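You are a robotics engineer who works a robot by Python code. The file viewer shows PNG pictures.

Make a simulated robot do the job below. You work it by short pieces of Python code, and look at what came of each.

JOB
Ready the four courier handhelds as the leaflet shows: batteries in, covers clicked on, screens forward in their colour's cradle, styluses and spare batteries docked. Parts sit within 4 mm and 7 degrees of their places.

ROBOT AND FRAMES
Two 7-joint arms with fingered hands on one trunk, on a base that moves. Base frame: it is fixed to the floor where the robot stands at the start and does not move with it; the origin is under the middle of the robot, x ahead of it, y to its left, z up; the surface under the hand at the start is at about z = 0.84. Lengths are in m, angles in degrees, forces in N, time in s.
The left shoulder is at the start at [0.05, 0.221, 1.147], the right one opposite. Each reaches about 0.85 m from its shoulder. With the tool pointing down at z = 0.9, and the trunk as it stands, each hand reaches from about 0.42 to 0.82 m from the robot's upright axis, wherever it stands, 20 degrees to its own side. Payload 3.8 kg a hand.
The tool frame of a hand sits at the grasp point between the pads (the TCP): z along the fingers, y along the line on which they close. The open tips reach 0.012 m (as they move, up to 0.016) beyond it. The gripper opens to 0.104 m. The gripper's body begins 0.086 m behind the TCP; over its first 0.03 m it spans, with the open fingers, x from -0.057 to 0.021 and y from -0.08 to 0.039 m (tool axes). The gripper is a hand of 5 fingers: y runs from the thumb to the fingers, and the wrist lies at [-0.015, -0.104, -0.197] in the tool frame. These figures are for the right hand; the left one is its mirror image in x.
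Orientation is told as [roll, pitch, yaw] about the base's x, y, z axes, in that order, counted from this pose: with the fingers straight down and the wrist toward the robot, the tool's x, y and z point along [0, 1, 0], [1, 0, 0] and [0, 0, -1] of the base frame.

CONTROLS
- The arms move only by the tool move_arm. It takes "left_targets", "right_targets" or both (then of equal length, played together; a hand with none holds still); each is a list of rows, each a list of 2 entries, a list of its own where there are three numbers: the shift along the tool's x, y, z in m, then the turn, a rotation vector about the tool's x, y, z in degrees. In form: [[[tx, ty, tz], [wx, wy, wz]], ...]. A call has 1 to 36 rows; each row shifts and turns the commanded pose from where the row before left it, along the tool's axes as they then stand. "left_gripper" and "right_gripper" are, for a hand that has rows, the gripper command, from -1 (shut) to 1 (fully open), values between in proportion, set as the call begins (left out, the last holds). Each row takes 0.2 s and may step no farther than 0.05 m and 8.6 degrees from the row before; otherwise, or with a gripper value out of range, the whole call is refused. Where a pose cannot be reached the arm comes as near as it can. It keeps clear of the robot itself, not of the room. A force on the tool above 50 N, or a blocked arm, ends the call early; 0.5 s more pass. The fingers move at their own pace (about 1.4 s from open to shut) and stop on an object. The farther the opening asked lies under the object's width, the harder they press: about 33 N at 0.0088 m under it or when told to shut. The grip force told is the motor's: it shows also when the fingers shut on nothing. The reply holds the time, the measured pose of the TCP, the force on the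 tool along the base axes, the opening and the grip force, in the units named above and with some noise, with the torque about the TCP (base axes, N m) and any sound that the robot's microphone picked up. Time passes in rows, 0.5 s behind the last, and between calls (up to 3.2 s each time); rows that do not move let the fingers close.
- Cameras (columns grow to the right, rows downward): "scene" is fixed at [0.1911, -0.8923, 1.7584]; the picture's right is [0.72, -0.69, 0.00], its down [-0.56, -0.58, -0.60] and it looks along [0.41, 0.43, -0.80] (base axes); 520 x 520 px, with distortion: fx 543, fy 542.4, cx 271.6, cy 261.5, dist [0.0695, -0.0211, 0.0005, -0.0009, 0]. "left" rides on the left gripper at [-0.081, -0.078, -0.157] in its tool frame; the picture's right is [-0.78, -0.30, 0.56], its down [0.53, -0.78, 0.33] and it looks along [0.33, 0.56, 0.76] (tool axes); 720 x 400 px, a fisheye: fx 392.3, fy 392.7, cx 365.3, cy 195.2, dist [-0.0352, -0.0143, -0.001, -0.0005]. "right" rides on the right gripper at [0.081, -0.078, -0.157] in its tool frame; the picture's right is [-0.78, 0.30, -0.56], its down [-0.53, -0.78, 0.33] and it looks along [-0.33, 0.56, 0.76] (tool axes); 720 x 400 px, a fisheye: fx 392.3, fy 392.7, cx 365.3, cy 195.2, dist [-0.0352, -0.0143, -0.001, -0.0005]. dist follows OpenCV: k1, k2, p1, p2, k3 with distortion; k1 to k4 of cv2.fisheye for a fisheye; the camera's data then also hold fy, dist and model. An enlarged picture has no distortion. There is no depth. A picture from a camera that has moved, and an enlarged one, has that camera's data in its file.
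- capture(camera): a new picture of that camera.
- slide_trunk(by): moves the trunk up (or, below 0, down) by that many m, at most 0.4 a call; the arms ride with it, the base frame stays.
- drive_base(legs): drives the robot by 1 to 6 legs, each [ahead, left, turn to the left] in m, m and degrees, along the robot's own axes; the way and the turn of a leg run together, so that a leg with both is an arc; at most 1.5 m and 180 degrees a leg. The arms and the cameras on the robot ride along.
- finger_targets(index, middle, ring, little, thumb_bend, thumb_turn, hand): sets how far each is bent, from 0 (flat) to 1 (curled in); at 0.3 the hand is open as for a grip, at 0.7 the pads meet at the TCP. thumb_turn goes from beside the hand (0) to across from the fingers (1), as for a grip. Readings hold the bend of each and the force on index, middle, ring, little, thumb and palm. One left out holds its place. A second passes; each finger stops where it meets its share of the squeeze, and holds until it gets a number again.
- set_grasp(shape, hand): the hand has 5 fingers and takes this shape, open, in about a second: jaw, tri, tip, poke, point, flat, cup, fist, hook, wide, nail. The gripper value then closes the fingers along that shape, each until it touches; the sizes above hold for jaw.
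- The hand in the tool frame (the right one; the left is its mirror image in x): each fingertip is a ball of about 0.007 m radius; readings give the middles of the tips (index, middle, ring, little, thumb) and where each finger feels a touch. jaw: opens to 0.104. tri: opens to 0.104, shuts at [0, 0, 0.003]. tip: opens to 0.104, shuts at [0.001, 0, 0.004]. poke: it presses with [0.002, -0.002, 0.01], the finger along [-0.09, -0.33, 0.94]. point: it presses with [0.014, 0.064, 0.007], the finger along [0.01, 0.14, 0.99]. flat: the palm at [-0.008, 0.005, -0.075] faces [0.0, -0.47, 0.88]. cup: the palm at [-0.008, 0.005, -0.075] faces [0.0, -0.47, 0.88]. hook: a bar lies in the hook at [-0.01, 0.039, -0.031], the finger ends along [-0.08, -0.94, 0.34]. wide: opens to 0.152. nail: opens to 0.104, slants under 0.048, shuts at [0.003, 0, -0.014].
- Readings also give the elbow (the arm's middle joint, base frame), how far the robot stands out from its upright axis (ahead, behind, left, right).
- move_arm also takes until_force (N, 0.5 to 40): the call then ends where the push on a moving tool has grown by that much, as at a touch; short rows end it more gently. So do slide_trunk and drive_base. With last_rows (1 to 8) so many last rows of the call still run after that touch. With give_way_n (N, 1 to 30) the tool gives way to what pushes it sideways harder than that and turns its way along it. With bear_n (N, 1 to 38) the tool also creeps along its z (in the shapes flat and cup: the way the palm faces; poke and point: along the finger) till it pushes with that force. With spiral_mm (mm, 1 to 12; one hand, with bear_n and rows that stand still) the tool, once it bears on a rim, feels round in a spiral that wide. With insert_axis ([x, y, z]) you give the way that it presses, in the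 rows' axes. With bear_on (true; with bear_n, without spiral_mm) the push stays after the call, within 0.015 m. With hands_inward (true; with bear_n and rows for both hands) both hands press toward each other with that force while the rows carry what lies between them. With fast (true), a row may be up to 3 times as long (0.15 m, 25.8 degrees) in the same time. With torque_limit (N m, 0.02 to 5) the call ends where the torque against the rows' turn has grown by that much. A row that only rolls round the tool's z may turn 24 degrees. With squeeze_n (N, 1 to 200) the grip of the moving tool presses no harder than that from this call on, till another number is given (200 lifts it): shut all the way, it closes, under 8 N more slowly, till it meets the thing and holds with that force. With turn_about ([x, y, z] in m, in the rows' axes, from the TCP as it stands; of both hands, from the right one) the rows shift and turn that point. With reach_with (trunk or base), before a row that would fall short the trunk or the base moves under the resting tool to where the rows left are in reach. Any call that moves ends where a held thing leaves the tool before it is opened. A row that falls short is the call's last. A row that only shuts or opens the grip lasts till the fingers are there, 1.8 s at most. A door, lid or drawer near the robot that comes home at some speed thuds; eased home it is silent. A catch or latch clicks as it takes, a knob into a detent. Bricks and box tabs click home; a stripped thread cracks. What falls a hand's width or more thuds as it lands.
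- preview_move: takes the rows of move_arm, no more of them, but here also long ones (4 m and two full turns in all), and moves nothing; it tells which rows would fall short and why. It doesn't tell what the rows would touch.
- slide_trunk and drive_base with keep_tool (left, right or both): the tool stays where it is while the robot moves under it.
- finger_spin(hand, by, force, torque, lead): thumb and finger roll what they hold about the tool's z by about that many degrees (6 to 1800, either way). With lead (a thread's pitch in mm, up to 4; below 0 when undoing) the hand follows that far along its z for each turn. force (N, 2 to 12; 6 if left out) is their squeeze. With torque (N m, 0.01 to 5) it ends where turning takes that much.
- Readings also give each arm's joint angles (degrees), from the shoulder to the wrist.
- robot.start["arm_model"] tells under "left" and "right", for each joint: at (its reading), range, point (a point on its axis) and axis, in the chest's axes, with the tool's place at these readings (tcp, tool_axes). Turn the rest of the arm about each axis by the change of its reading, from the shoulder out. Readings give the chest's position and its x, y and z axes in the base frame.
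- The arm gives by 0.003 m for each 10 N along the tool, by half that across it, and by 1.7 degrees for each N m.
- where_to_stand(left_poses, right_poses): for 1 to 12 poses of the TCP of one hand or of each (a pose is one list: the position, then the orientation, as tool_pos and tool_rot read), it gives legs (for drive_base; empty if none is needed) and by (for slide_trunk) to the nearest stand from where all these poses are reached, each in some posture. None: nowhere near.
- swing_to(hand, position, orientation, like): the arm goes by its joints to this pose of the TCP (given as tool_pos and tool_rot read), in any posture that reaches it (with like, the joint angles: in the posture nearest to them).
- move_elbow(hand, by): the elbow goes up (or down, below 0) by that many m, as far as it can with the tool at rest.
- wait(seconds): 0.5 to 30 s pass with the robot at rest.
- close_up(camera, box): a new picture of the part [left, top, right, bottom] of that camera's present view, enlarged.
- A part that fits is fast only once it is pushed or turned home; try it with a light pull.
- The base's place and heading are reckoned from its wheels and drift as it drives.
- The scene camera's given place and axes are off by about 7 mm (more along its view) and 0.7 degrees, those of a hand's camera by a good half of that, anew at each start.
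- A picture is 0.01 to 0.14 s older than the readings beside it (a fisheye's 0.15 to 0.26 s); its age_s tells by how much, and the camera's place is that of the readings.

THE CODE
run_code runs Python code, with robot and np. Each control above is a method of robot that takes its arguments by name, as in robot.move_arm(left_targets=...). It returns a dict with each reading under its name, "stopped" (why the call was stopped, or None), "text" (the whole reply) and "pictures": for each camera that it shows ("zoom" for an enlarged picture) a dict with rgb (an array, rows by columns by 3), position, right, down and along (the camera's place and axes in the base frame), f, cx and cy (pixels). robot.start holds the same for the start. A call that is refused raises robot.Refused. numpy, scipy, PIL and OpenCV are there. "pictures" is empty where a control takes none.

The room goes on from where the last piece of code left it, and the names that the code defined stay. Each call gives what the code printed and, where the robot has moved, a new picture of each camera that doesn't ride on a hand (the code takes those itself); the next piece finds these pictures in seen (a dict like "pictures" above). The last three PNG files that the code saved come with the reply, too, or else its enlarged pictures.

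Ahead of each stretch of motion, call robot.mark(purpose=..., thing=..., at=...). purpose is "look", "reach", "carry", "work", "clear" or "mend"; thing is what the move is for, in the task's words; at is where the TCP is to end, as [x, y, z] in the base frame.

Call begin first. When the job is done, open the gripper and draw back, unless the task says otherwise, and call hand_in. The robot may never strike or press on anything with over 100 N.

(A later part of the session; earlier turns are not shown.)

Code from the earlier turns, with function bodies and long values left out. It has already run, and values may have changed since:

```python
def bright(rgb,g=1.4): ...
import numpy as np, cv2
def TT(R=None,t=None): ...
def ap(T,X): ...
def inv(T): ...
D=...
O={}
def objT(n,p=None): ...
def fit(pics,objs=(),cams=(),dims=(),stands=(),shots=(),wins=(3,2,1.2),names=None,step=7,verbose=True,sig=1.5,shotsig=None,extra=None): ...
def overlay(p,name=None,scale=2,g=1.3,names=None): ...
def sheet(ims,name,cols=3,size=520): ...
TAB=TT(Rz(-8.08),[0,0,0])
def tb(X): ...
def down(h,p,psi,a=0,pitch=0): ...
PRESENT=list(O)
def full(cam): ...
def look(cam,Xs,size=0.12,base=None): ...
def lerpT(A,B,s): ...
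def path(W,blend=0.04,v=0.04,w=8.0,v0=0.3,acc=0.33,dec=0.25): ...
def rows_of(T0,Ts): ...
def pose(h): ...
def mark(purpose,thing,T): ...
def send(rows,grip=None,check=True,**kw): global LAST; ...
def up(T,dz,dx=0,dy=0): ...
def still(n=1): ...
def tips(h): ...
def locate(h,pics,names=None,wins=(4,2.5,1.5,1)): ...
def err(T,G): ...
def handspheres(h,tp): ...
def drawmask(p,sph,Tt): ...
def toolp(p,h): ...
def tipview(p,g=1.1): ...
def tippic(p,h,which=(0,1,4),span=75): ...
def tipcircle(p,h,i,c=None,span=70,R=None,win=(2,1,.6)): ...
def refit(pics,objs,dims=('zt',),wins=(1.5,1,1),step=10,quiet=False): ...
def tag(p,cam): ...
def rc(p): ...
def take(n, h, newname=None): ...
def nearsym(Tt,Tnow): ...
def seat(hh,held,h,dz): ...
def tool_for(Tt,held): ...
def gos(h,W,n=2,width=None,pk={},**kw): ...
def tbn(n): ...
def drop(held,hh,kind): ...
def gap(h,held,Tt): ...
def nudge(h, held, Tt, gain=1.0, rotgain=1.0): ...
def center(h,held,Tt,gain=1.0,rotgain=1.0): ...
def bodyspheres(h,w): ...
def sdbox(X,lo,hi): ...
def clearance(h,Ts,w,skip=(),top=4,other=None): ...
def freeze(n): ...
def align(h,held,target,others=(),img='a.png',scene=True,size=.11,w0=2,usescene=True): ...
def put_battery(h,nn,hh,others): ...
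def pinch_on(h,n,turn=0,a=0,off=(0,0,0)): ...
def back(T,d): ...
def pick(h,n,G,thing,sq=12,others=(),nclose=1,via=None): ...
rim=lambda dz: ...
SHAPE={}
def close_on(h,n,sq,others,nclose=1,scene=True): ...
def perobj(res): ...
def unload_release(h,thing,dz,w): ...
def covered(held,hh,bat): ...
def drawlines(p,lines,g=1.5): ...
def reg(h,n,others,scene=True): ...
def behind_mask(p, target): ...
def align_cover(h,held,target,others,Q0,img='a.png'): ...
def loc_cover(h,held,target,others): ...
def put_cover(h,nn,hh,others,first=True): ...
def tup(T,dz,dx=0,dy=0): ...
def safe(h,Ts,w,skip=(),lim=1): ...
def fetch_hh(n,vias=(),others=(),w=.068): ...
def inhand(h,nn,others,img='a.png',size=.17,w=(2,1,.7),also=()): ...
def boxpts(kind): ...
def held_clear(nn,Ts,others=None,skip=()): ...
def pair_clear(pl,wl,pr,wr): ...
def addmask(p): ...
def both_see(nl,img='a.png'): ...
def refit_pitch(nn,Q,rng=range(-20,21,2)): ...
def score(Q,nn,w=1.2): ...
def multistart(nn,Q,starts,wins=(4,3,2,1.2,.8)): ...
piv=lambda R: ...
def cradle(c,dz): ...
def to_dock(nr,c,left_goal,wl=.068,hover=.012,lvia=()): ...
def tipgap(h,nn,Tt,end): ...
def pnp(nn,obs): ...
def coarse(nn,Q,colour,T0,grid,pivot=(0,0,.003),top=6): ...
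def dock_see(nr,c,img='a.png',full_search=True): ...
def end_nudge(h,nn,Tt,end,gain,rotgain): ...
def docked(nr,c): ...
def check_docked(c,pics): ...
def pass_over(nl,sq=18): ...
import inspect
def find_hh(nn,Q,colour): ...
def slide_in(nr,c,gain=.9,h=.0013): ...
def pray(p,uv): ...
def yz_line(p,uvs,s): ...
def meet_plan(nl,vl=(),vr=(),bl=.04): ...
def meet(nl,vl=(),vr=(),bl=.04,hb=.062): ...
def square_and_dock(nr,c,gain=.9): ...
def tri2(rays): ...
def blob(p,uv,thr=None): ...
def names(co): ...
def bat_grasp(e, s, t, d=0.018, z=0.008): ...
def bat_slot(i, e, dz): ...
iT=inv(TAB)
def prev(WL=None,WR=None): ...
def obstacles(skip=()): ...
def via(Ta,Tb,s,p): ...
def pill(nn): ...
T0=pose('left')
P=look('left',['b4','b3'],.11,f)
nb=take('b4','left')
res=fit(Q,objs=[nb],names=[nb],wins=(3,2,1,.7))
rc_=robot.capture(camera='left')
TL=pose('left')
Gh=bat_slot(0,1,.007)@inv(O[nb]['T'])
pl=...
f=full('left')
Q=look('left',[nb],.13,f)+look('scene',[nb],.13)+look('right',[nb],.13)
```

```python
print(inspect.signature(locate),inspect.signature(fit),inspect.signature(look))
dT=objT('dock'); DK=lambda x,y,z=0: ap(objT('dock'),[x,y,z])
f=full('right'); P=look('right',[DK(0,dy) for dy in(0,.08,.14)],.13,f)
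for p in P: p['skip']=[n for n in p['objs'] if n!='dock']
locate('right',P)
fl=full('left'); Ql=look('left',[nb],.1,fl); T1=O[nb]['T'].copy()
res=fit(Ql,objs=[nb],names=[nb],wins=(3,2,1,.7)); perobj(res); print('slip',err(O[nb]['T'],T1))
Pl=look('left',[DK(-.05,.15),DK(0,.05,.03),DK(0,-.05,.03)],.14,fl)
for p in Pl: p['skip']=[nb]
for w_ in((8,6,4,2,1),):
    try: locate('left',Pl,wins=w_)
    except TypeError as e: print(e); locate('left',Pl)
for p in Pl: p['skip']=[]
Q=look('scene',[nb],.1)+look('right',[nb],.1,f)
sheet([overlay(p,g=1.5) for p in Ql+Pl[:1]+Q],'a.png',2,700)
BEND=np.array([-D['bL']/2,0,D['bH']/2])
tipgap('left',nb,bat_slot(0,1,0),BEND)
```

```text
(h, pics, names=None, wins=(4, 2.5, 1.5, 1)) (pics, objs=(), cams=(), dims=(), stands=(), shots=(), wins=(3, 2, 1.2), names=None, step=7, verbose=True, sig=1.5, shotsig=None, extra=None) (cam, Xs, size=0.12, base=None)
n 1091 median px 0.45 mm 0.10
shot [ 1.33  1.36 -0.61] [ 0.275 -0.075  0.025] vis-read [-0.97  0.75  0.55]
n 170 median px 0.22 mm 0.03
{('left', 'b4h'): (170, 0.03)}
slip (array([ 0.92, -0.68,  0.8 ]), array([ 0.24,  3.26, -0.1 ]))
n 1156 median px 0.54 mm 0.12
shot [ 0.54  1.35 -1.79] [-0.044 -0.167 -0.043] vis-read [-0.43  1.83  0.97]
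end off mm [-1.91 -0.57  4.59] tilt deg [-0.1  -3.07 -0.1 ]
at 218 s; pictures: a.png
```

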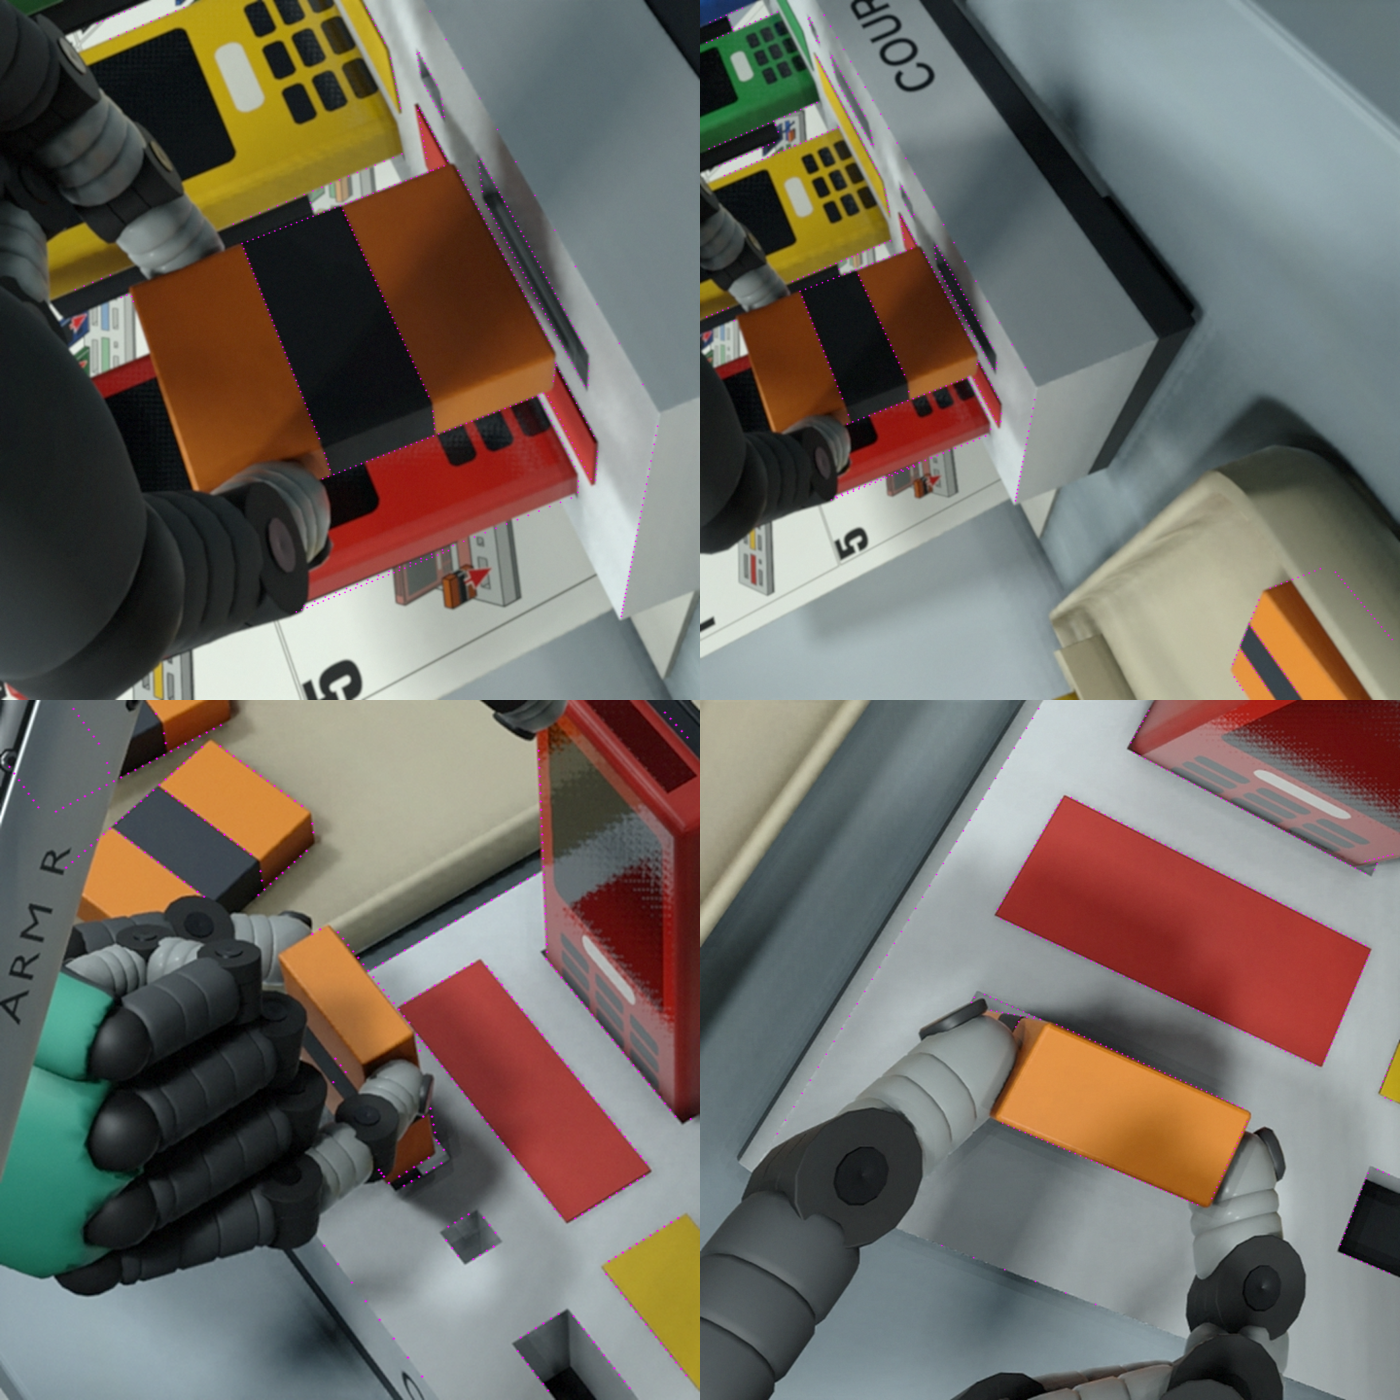

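```python
Q2=look('right',['redD'],.17,f)+look('scene',['redD'],.19); check_docked('red',Q2)
def bat_see(h,nb,i,e,other=None,img='a.png',w0=2):
    dT=objT('dock'); y=(1.5-i)*D['dp']+D['bsy']; sgn=1 if h=='right' else -1
    fl=full(h); Ql=look(h,[nb],.1,fl); T1=O[nb]['T'].copy()
    res=fit(Ql,objs=[nb],names=[nb],wins=(w0,1.2,.8,.6),verbose=False); print('slip',err(O[nb]['T'],T1))
    Pl=look(h,[DK(-.04,y),DK(0,y+sgn*.09,.03),DK(0,y-sgn*.06,.03)],.14,fl)
    for p in Pl: p['skip']=[n for n in p['objs'] if n!='dock' and not n.endswith('D')]
    locate(h,Pl)
    for p in Pl: p['skip']=[]
    end=np.array([-e*D['bL']/2,0,D['bH']/2]); d,a=tipgap(h,nb,bat_slot(i,e,0),end)
    # the same battery as the fixed camera (and the other hand's) sees it
    Q=look('scene',[nb],.09)+(look(other,[nb],.1) if other else [])
    T2=O[nb]['T'].copy()
    res=fit(Q+Ql,objs=[nb],names=[nb],wins=(2,1.2,.8,.6),verbose=False); perobj(res); d2,a2=tipgap(h,nb,bat_slot(i,e,0),end)
    if img: sheet([overlay(p,g=1.5) for p in Ql+Q],img,3,600)
    return d2,a2
d,a=bat_see('left',nb,0,1,'right')
```

```text
n 203 median px 0.27 mm 0.09
{('right', 'redD'): (115, 0.06), ('scene', 'redD'): (88, 0.13)}
red centre off mm [-0.2  0.5  2.2] tilt [-0.1 -0.1  0.7]
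slip (array([-0.05, -0.09, -0.08]), array([ 0.1 ,  0.  , -0.03]))
n 918 median px 0.50 mm 0.12
shot [ 0.6   1.23 -1.66] [-0.055 -0.179 -0.076] vis-read [-0.39  1.69  0.91]
end off mm [-1.94 -0.65  4.51] tilt deg [-0.13 -3.07  0.01]
{('scene', 'b4h'): (28, 0.43), ('right', 'b4h'): (84, 0.16), ('left', 'b4h'): (171, 0.04)}
end off mm [-1.99 -0.62  4.51] tilt deg [-0.02 -3.03 -0.09]
at 218 s; pictures: a.png
```

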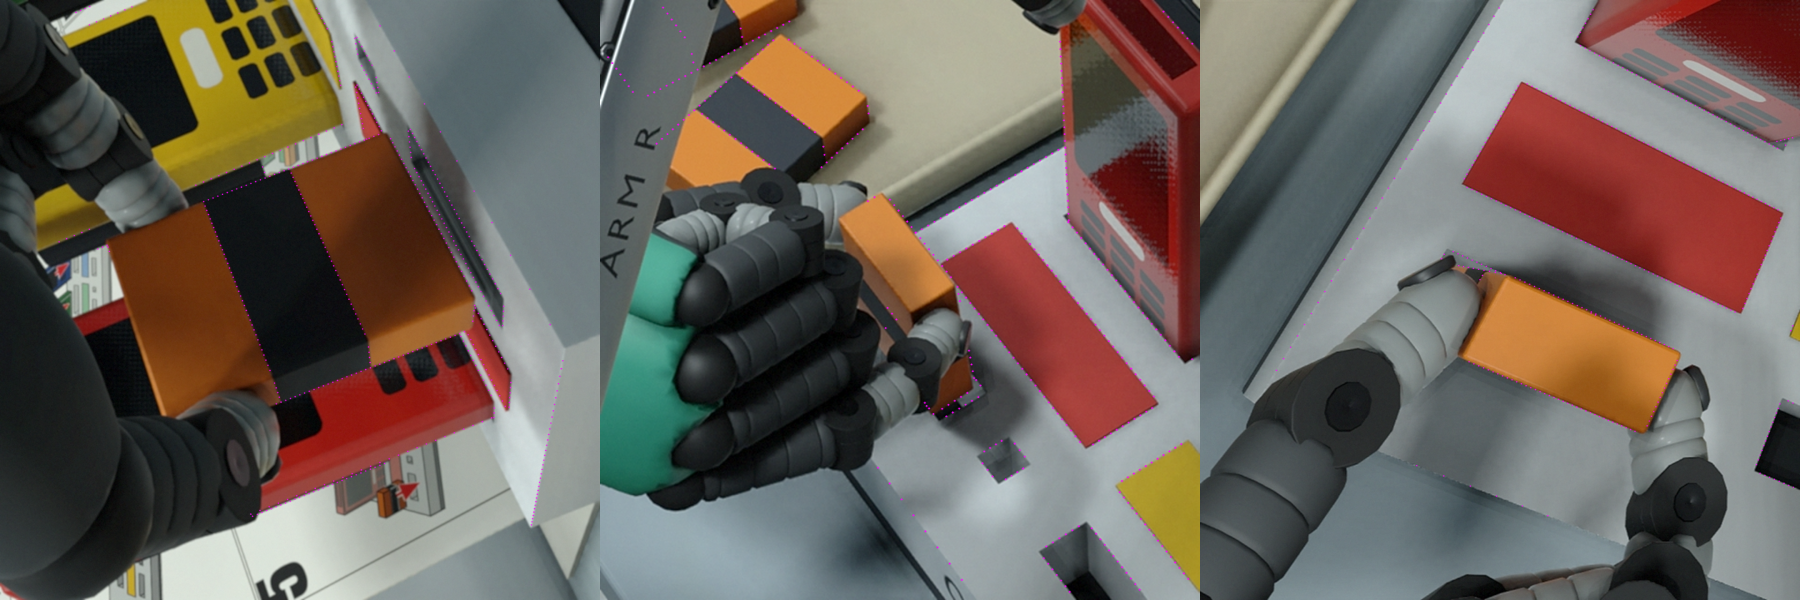

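```python
def world_fit(h,nb,Q,wins=(2.5,1.5,1,.7)):
    # shift of the held part that best fits pictures of cameras that don't ride on its hand
    T0=O[nb]['T'].copy(); Th=pose(h); best=None
    res=fit(Q,objs=[nb],names=[nb],wins=wins,verbose=False); perobj(res); T1=O[nb]['T'].copy(); return T0,T1
Q=look('scene',[nb],.08)+look('right',[nb],.08)
T0_,T1_=world_fit('left',nb,Q); tipgap('left',nb,bat_slot(0,1,0),BEND)
ims=[overlay(p,g=1.5) for p in Q]; O[nb]['T']=T0_
Pl=look('left',[DK(-.036,.142)],.06)+look('left',[DK(-.03,.06)],.1)
sheet(ims+[overlay(p,g=1.7) for p in Pl],'a.png',2,760)
```

```text
{('scene', 'b4h'): (26, 0.14), ('right', 'b4h'): (81, 0.1)}
end off mm [-2.23  0.55  2.05] tilt deg [ 0.08 -2.64 -0.01]
at 218 s; pictures: a.png
```

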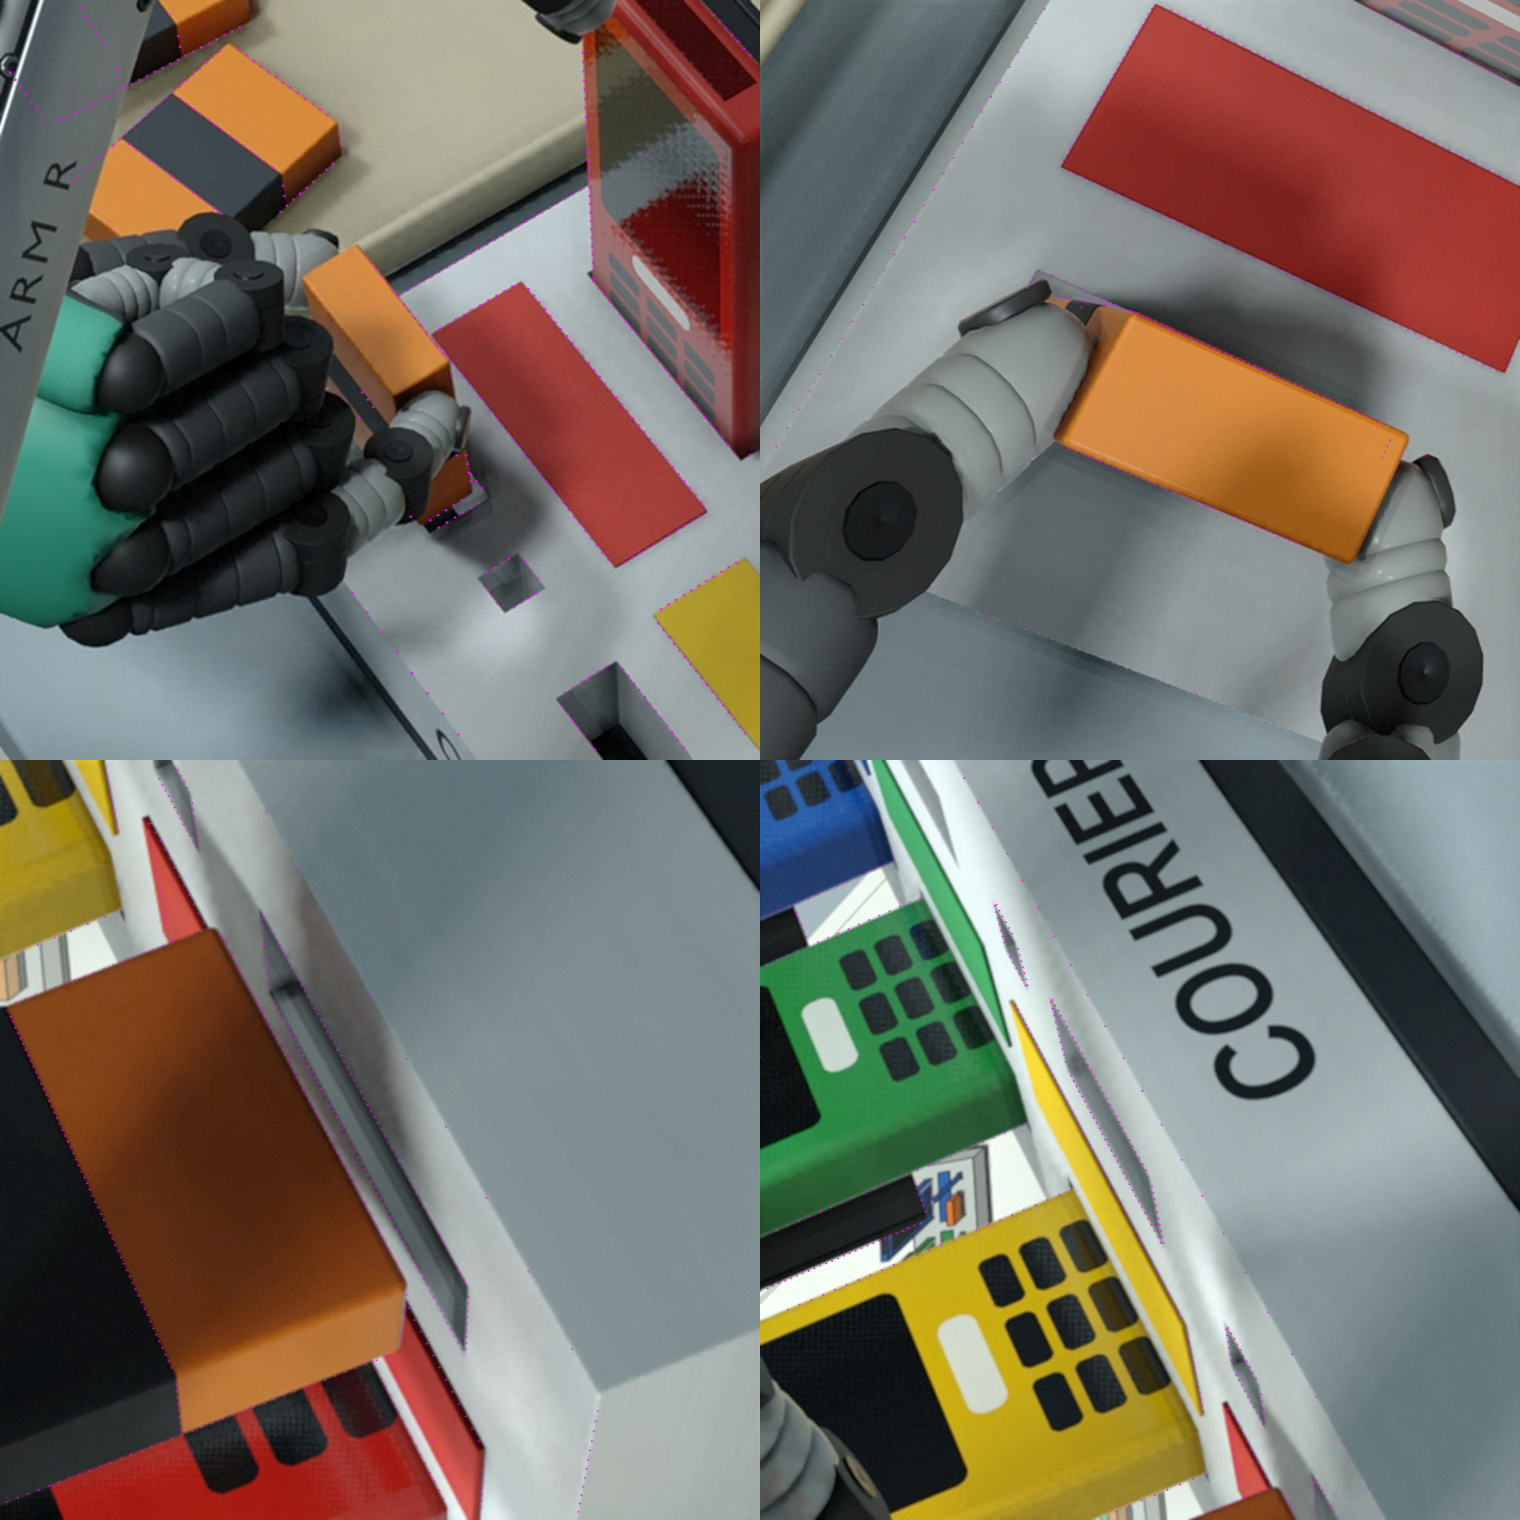

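```python
T0=pose('left'); G=tup(end_nudge('left',nb,bat_slot(0,1,.0012),BEND,.95,.9),0,.0002,0)
r=send({'left':rows_of(T0,[lerpT(T0,G,.6),G])+still(2)},check=False)
d,a=bat_see('left',nb,0,1,'right')
```

```text
t=218.4 stopped=None
 left pos [0.4976, -0.4639, 0.9286] rot [66.8, 0.0, -98.5] F [0.6, -0.2, -0.3] tq [-0.03, -0.04, 0.01] w 0.0324 grip 6.2 ff [5.8, 0.0, 0.0, 0.0, 5.8, 0.1] q [64, -13, -91, 91, -10, -69, -1]
 # left_mean force: [0.11, 0.05, -0.41]
 # left_touch: [[0.0005, 0.0174, 0.0039], -, -, -, [-0.0002, -0.0192, 0.0027]]
 # right_mean force: [-0.21, -0.19, -0.01]
 # left joints allow a turn about the tool's z of: [50.0, -40.0]
slip (array([ 0.01, -0.1 , -0.19]), array([ 0.49,  0.27, -0.32]))
n 978 median px 0.64 mm 0.17
shot [ 2.14  0.46 -2.48] [ 0.045 -0.068  0.052] vis-read [-1.85  2.   -0.14]
end off mm [-0.42  0.5   0.77] tilt deg [-0.14 -0.63  0.41]
{('scene', 'b4h'): (25, 0.73), ('right', 'b4h'): (76, 0.03), ('left', 'b4h'): (170, 0.04)}
end off mm [-0.14  0.34  0.74] tilt deg [-0.35 -0.65  0.01]
at 218 s; pictures: scene, a.png
```

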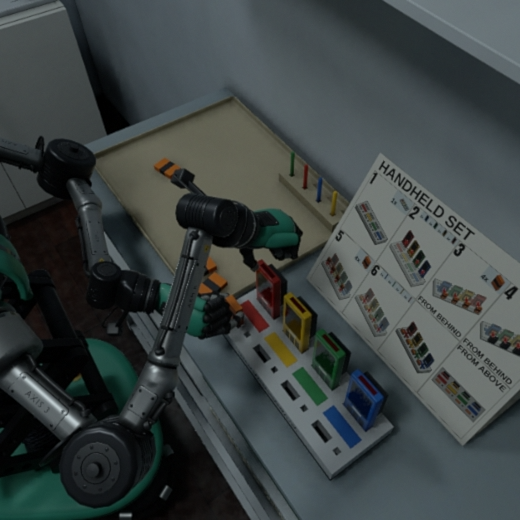

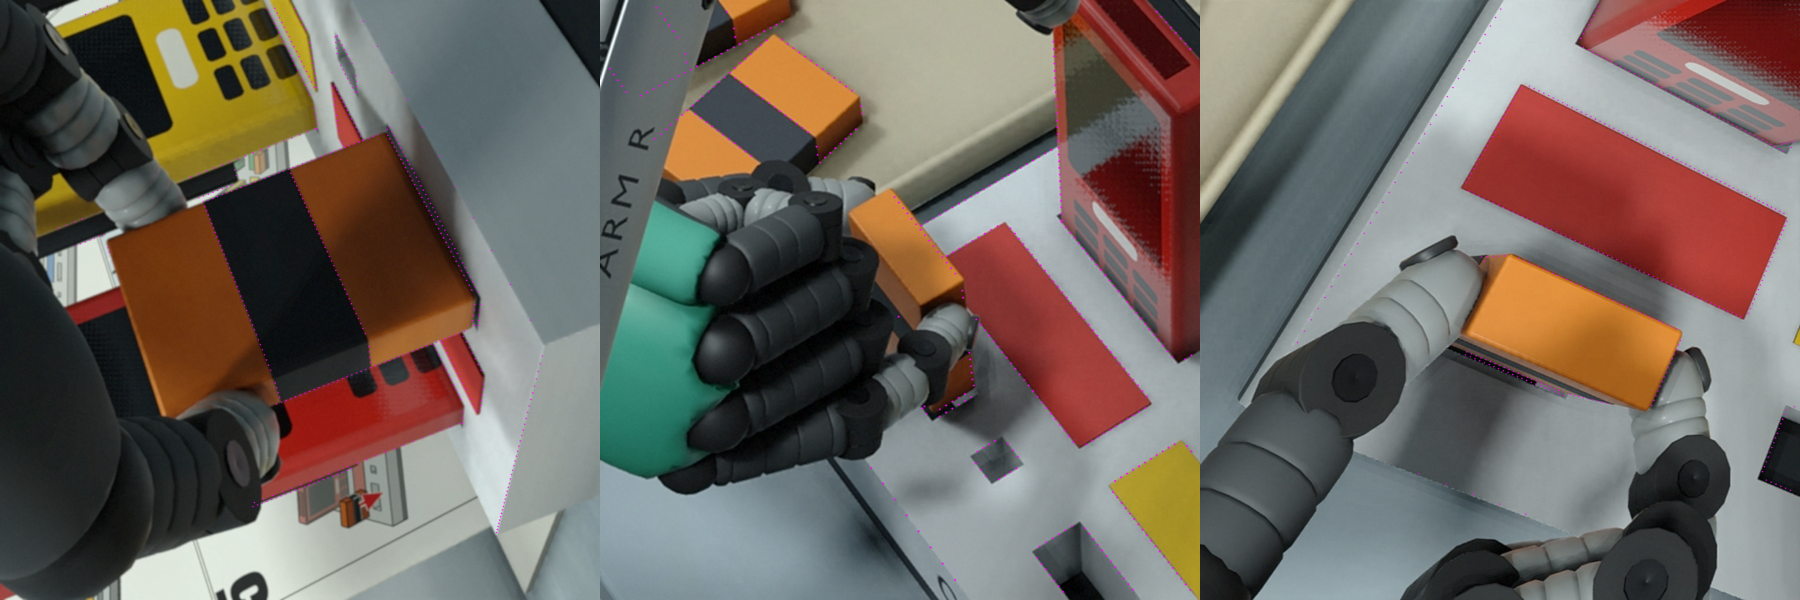

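```python
f=full('right'); P=look('right',[DK(0,dy) for dy in(0,.08,.14)],.13,f)
for p in P: p['skip']=[n for n in p['objs'] if n!='dock']
locate('right',P)
Tw=pose('left')@O[nb]['T']; foot=ap(Tw,BEND)
Q=look('scene',[foot+[0,-.01,.015]],.05)+look('right',[foot+[0,0,.03]],.06,f)+look('left',[foot],.05)
ims=[overlay(p,g=1.9) for p in Q]+[bright(Q[0]['rgb'],2.2)]
sheet(ims,'a.png',2,800)
```

```text
n 1099 median px 0.44 mm 0.09
shot [ 1.09  1.37 -0.32] [ 0.272 -0.087  0.024] vis-read [-0.93  0.87  0.23]
at 218 s; pictures: a.png
```

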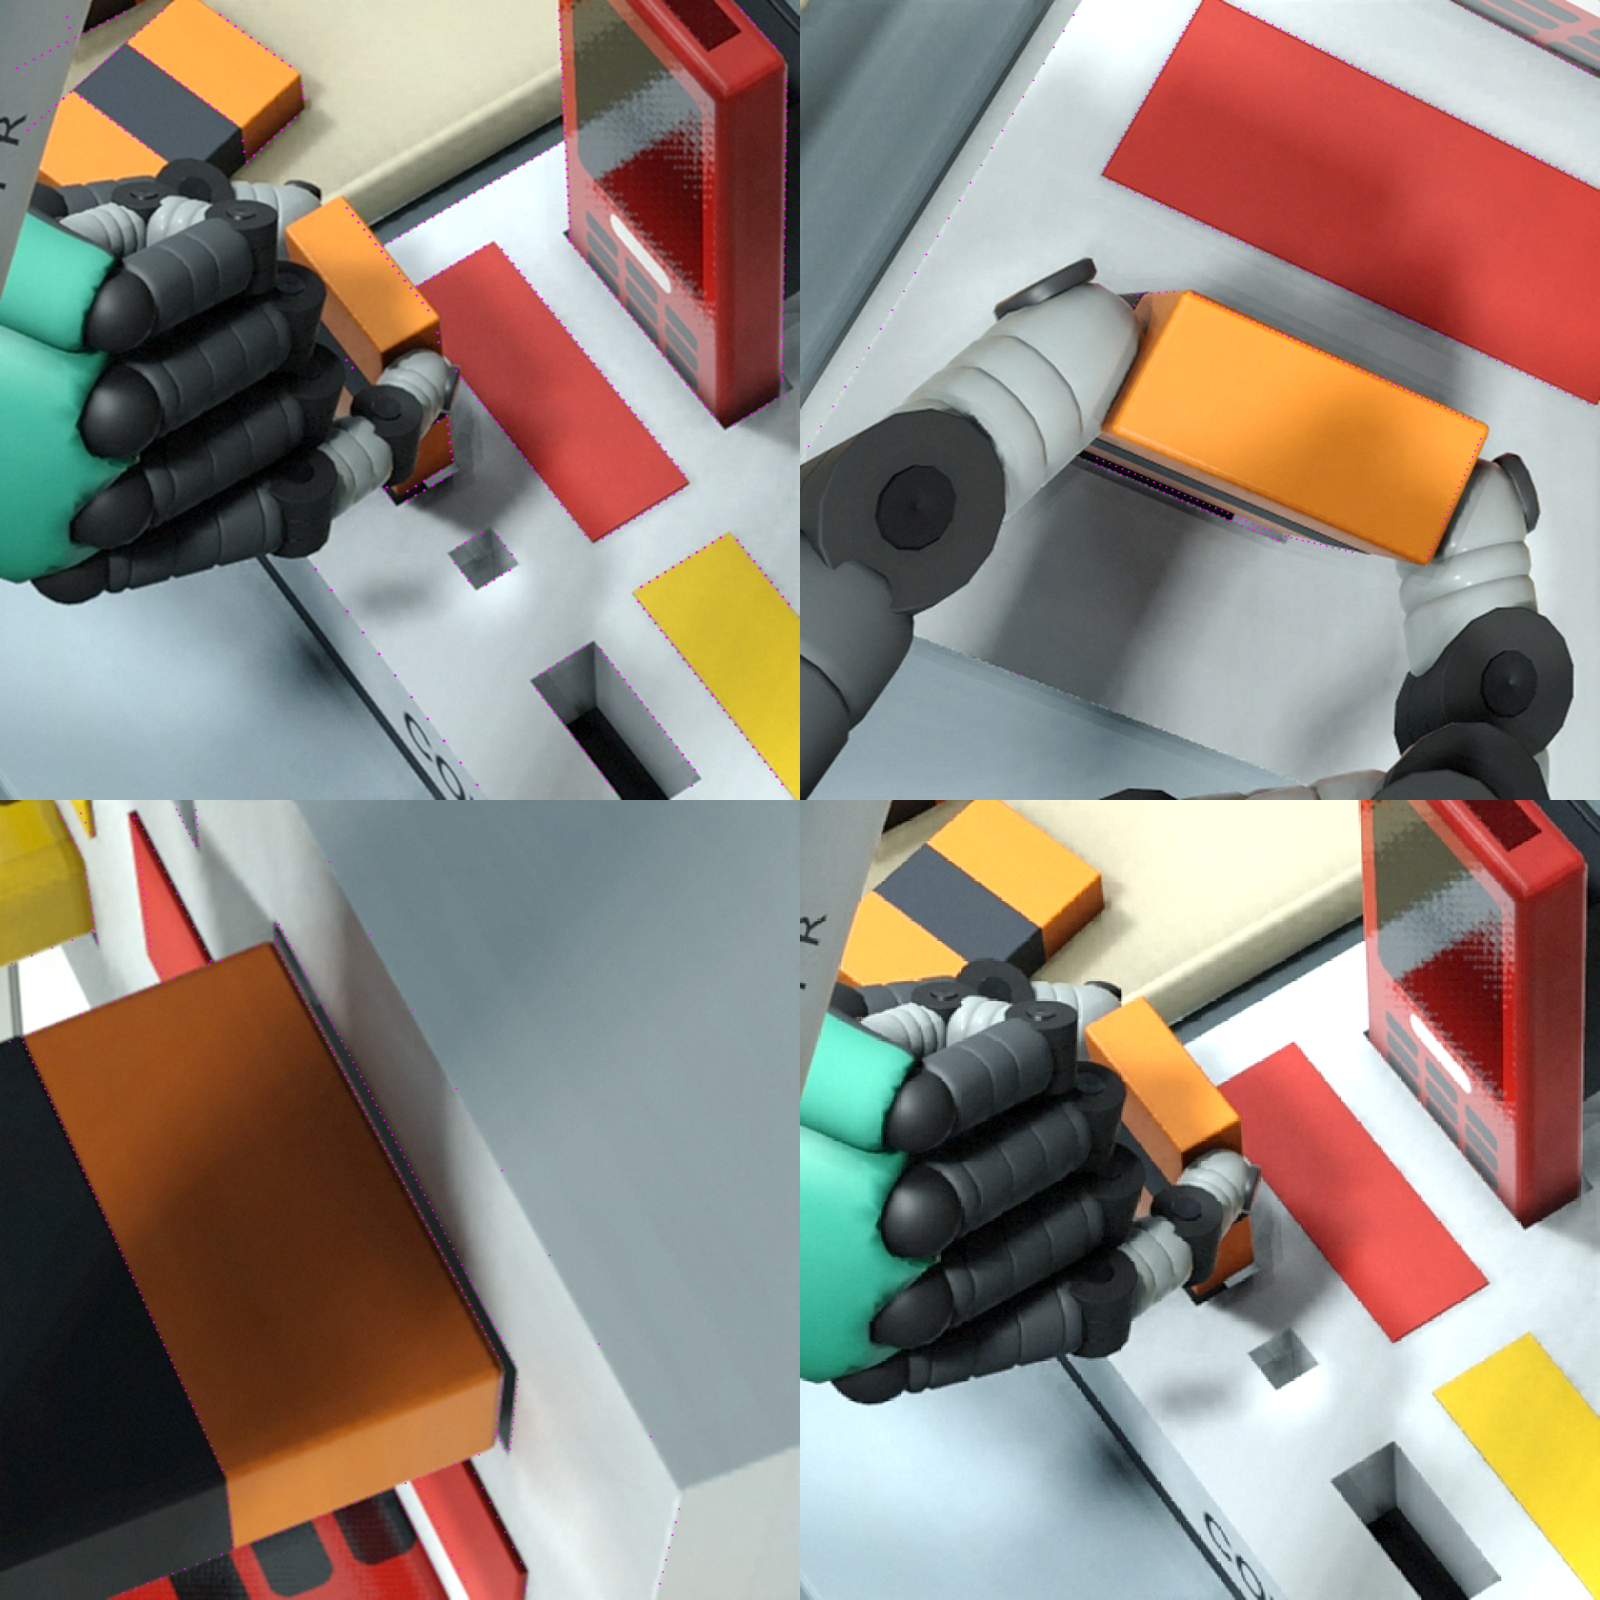

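```python
T0=pose('left'); G=tup(T0,0,-.0002,-.0004); mark('carry','spare battery into the dock',up(G,-.029))
r=send({'left':rows_of(T0,[G]+[up(G,-d_) for d_ in(.0015,.004,.007,.012,.017,.022,.026,.029,.031,.033)])+still(1)},until_force=3)
print(tb(pose('left')[:3,3])-tb(T0[:3,3]))
Q=look('left',[nb],.1)+look('scene',[nb],.1)
sheet([overlay(p,g=1.7) for p in Q],'a.png',2,700)
```

```text
t=221.2 stopped=stopped in row 12 (left hand): the force on the tool changed by as much as was asked; the commanded pose now lies on the row's line, as far along as the tool got
 left pos [0.4982, -0.4623, 0.8986] rot [66.9, 0.1, -98.4] F [-0.4, -0.5, 1.0] tq [-0.02, -0.01, 0.03] w 0.0312 grip 8.1 ff [8.0, 0.1, 0.0, 0.1, 7.9, 0.0] q [58, -13, -91, 88, -16, -66, -1]
 # left_touch: [[-0.0004, 0.017, 0.0044], -, -, -, [0.0, -0.0183, 0.0032]]
 # left joints allow a turn about the tool's z of: [50.0, -40.0]
 # stopped in row 12 (left hand): the force on the tool changed by as much as was asked; the commanded pose now lies on the row's line, as far along as the tool got
[ 0.0025 -0.0001 -0.0299]
at 221 s; pictures: scene, a.png
```

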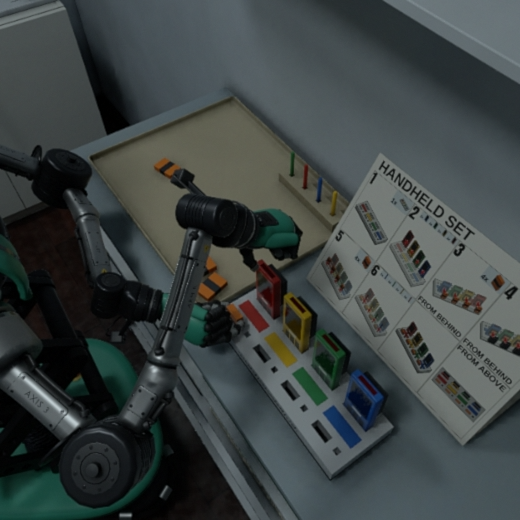

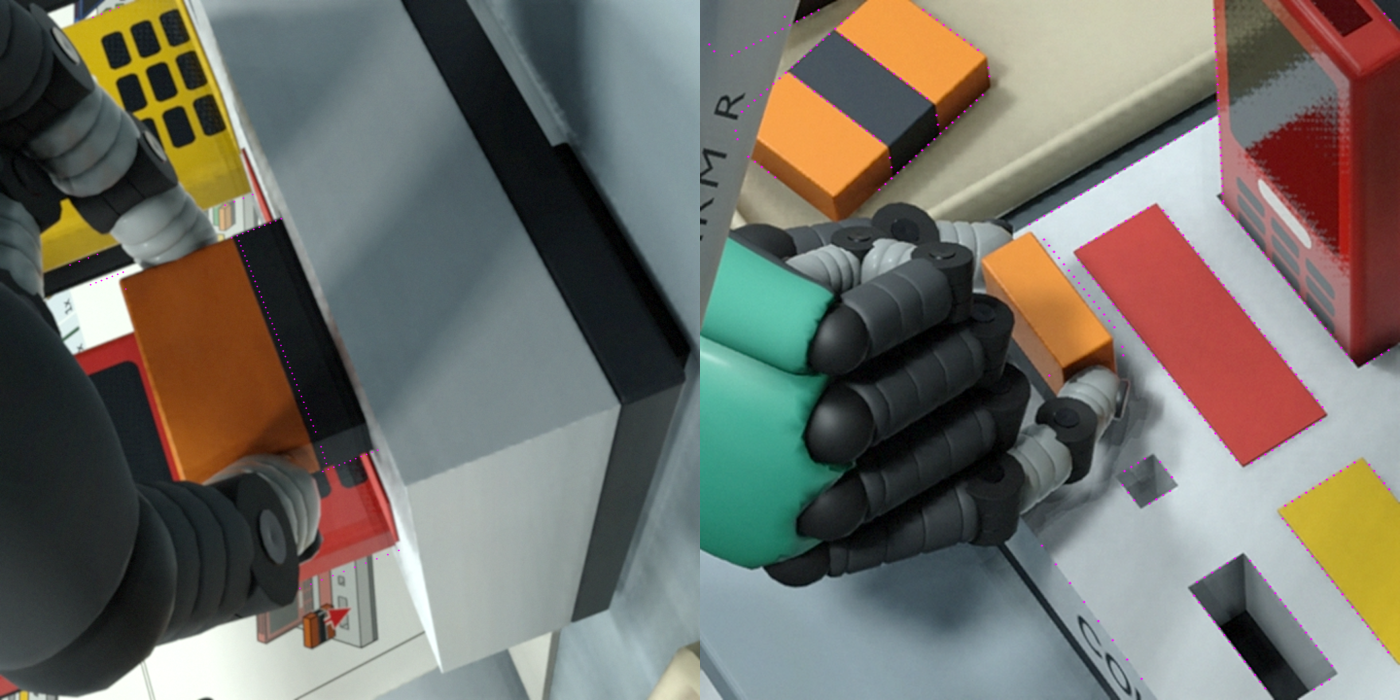

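```python
def bat_docked(h,nb,name):
    O[name]=dict(kind='bat',mode='free',T=bat_slot(int(name[1]),1,-.028)); PRESENT.remove(nb); PRESENT.append(name)
TL=pose('left'); TR=pose('right')
LREST=TAB@down('left',[.60,.30,.99],-10,0)
g7=bat_grasp(-1,-1,28,.019,.0095); G7=objT('b7')@g7; G7d=bat_slot(2,-1,-.028)@g7
print((iT@G7)[:3].round(3)); print((iT@G7d)[:3].round(3))
pl=[TL]+path([TL,tup(TL,.035,-.012,0),via(TL,LREST,.3,[.59,-.22,.97]),via(TL,LREST,.8,[.63,.03,.99]),LREST],blend=[.02,.07,.08],w=7.5)
pr=path([TR,via(TR,G7,.35,[.60,-.31,1.03]),up(G7,.08),up(G7,.04)],blend=[.05,.03],w=7.5)
print(len(pl),len(pr))
for delay in(8,10,12,14):
    pr2=[TR]*delay+pr; print(delay,pair_clear(pl,.05,pr2,.05))
SHAPE['right']='tip'
print(clearance('left',pl[1:],.05,[nb]),clearance('right',pr,.06))
SHAPE.clear()
n_=max(len(pl),12+len(pr)); pad=lambda p_,n: list(p_)+[p_[-1]]*(n-len(p_))
print(robot.preview_move(left_targets=rows_of(TL,pad(pl,n_)),right_targets=rows_of(TR,pad([TR]*12+pr,n_)))['text'].split('\n')[0])
```

```text
[[ 0.883 -0.026  0.469  0.558]
 [-0.023 -1.    -0.012 -0.226]
 [ 0.469  0.    -0.883  0.857]]
[[-0.469  0.002  0.883  0.556]
 [ 0.001  1.    -0.002 -0.561]
 [-0.883  0.    -0.469  0.901]]
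23 17
8 49.5
10 49.5
12 49.5
14 49.5
{'dock': 20.1, 'rim': 44.6, 'redD': 45.7, 'top': 56.2} {'b8': 28.1, 'redD': 31.6, 'b7': 33.0, 'rim': 35.8}
right hand would fall short: row 25, 26, 27, 29 (row 25: joint 6, 7 at its end (1 is at the shoulder); short by 0.005 m and 2.0 degrees; the last pose is in reach with the trunk moved by -0.05 m; with reach_with the robot looks for a place from which the rows are in reach)
at 221 s; pictures: scene
```

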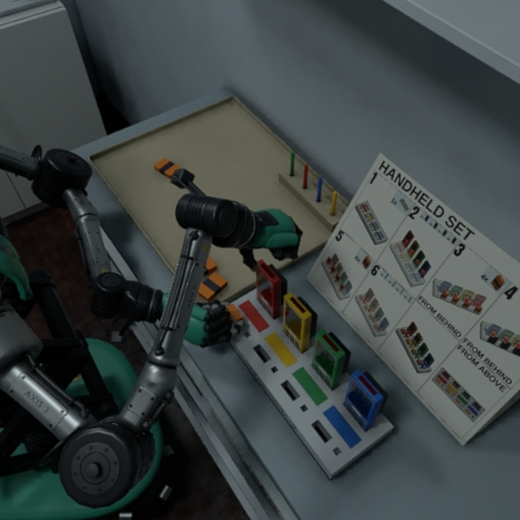

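```python
WLx=[tup(TL,.035,-.012,0),via(TL,LREST,.3,[.59,-.22,.97]),via(TL,LREST,.8,[.63,.03,.99]),LREST]
def mids(Ta,Tb,sgn,ps,h='right'):
    # poses between Ta and Tb that roll through the thumb-toward-robot side
    out=[]
    for psi,a_,p in ps: out.append(TAB@down(h,p,psi,a_))
    return out
for t in(20,28,36):
    g=bat_grasp(-1,-1,t,.019,.0095); Ga=objT('b7')@g; Gd=bat_slot(2,-1,-.028)@g
    WR=[TR,TR,TR,via(TR,Ga,.35,[.60,-.31,1.03]),up(Ga,.04),Ga,up(Ga,.04)]+mids(0,0,0,[(-30,0,[.58,-.32,.96]),(40,25,[.56,-.45,.97])])+[up(Gd,.04),Gd]
    print('A',t,prev(WLx,WR)['text'].split('\n')[0])
    g=bat_grasp(-1,1,t,.019,.0095); Ga=objT('b7')@g; Gd=bat_slot(3,-1,-.028)@g
    WR=[TR,TR,TR,via(TR,Ga,.35,[.60,-.31,1.03]),up(Ga,.04),Ga,up(Ga,.04)]+mids(0,0,0,[(30,0,[.56,-.36,.96]),(-40,-25,[.55,-.52,.97])])+[up(Gd,.04),Gd]
    print('B',t,prev(WLx,WR)['text'].split('\n')[0])
```

```text
A 20 right hand would fall short: row 5, 6, 7, 8 (row 5: joint 6, 7 at its end (1 is at the shoulder); short by 0.028 m and 11.0 degrees; another posture of the arm reaches the last pose; with reach_with the robot looks for a place from which the rows are in reach)
B 20 every row is in reach
A 28 right hand would fall short: row 5, 6, 7, 8 (row 5: joint 6, 7 at its end (1 is at the shoulder); short by 0.038 m and 15.0 degrees; another posture of the arm reaches the last pose; with reach_with the robot looks for a place from which the rows are in reach)
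B 28 every row is in reach
A 36 right hand would fall short: row 5, 6, 7, 8 (row 5: joint 6, 7 at its end (1 is at the shoulder); short by 0.046 m and 18.0 degrees; another posture of the arm reaches the last pose; with reach_with the robot looks for a place from which the rows are in reach)
B 36 every row is in reach
at 221 s; pictures: scene
```

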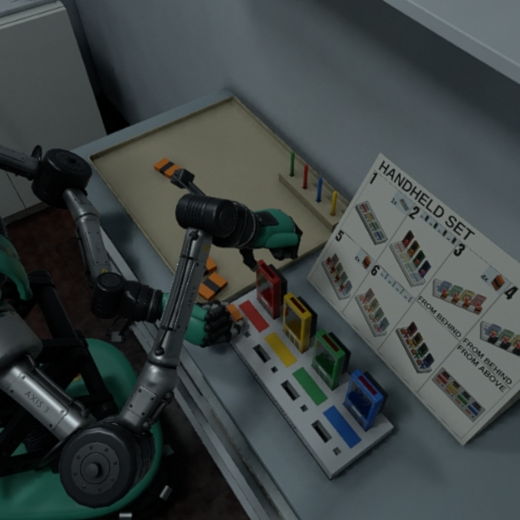

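```python
g7=bat_grasp(-1,1,30,.020,.0095); G7=objT('b7')@g7
pl=[TL]+path([TL,tup(TL,.035,-.012,0),via(TL,LREST,.3,[.59,-.22,.97]),via(TL,LREST,.8,[.63,.03,.99]),LREST],blend=[.02,.07,.08],w=7.5)
pr=[TR]*11+path([TR,via(TR,G7,.35,[.60,-.31,1.03]),up(G7,.07),up(G7,.03)],blend=[.05,.03],w=7.5)
SHAPE['right']='tip'
c1=pair_clear(pl,.05,pr,.104); c2=clearance('left',pl[1:],.05,[nb]); c3=clearance('right',pr[:12],.104); c4=clearance('right',pr[11:],.046); print(len(pl),len(pr),c1,c2,c3,c4)
SHAPE.clear()
assert c1>15 and min(c2.values())>5 and min(c3.values())>5 and min(c4.values())>5
mark('reach','spare battery',G7)
r=robot.set_grasp(shape='tip',hand='right'); LAST=r
bat_docked('left',nb,'s0D')
r=send({'left':rows_of(TL,pl),'right':rows_of(TR,pr)+still(2)},{'left':.05,'right':.044})
f=full('right'); P=look('right',['b7','b8'],.11,f); T=locate('right',P); print(err(T,G7)); print(tips('right')[[0,4]])
sheet([overlay(p,g=1.5) for p in P[:1]+look('scene',['b7'],.14)+look('scene',['s0D'],.12)],'a.png',3,600)
```

```text
23 27 30.8 {'dock': 20.1, 'rim': 44.6, 'redD': 45.7, 'top': 56.2} {'redD': 50.1, 'yellowD': 63.9, 'greenD': 110.1, 'shelf': 139.8} {'b8': 19.2, 'b7': 20.9, 'rim': 28.4, 'redD': 31.0}
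t=229.2 stopped=None
 left pos [0.6387, 0.2139, 0.989] rot [-0.1, 0.0, -18.0] F [0.1, 0.4, 0.3] tq [-0.01, -0.02, 0.01] w 0.0499 grip 0.0 ff [0.0, 0.0, 0.0, 0.0, 0.0, 0.1] q [4, 52, 31, 125, 63, -94, 6]
 right pos [0.5208, -0.3006, 0.8875] rot [-29.9, -0.3, 80.2] F [0.2, -0.2, -0.4] tq [0.02, -0.01, 0.02] w 0.0439 grip 0.2 ff [0.0, 0.0, 0.0, 0.0, 0.0, 0.1] q [18, 65, -24, 137, 69, -54, -50]
 # left_mean force: [-0.1, -0.56, -0.43]
 # right_mean force: [-0.09, 0.06, 0.18]
 # left joints allow a turn about the tool's z of: [110.0, -70.0]
 # right joints allow a turn about the tool's z of: [30.0, -230.0]
n 619 median px 0.42 mm 0.07
shot [ 0.23 -0.63  0.76] [ 0.003  0.043 -0.105] vis-read [ 0.34  2.03 -0.1 ]
(array([ 0.79,  2.57, 30.53]), array([ 0.09,  0.04, -0.27]))
[[ 0.      0.0286  0.003 ]
 [ 0.0006 -0.0303  0.0027]]
at 229 s; pictures: scene, a.png
```

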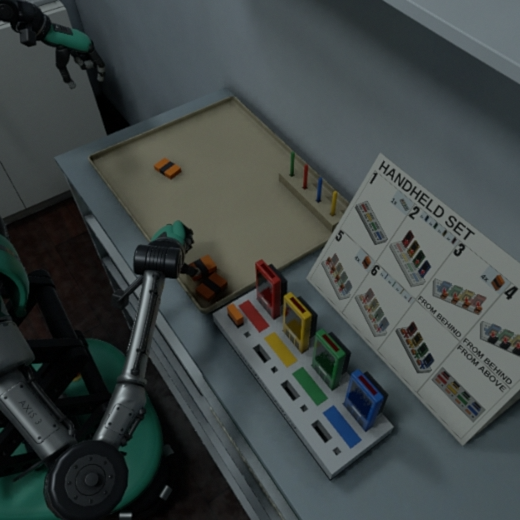

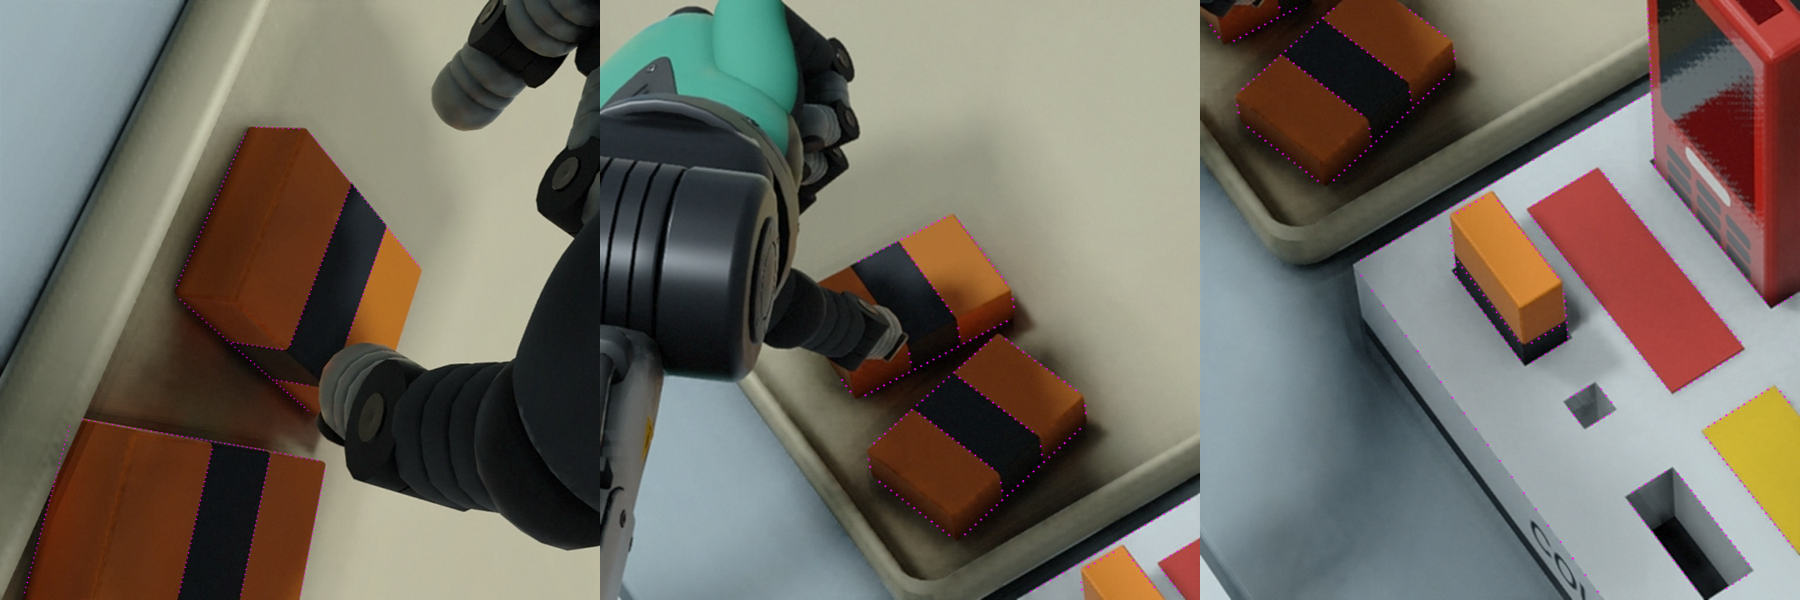

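```python
T0=pose('right'); G7=objT('b7')@g7@TT(None,[0,.0015,0])
r=send({'right':rows_of(T0,[lerpT(T0,G7,s) if s>=1 else up(G7,(1-s)*.0305) for s in(.15,.35,.52,.68,.82,.93,1)])+still(2)},{'right':.038},until_force=2.5)
print(tips('right')[[0,4]])
f=full('right'); P=look('right',['b7','b8'],.11,f); T=locate('right',P); print(err(T,G7))
print('tips in battery frame',ap(inv(objT('b7'))@T,tips('right')[[0,4]]).round(4))
sheet([overlay(p,g=1.7) for p in P[:1]+look('scene',['b7'],.1)],'a.png',2,700)
```

```text
t=231.2 stopped=None
 right pos [0.5193, -0.3015, 0.8569] rot [-29.8, -0.1, 80.7] F [-0.9, -0.4, -0.1] tq [0.02, 0.02, 0.04] w 0.0365 grip 0.1 ff [0.0, 0.0, 0.0, 0.0, 0.0, 0.0] q [15, 64, -26, 134, 67, -50, -54]
 # left_mean force: [-0.01, -0.12, -0.16]
 # right_mean force: [-0.06, 0.28, 0.27]
 # right joints allow a turn about the tool's z of: [50.0, -220.0]
[[ 0.      0.0258  0.0042]
 [-0.0004 -0.0272  0.0023]]
n 341 median px 0.44 mm 0.08
shot [-0.27 -0.03  1.08] [0.053 0.046 0.108] vis-read [ 2.25  1.52 -0.67]
(array([ 0.94, -0.31, -0.65]), array([ 0.32, -0.  ,  0.14]))
tips in battery frame [[-0.0188  0.0272  0.0086]
 [-0.0193 -0.0258  0.0101]]
at 231 s; pictures: scene, a.png
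```

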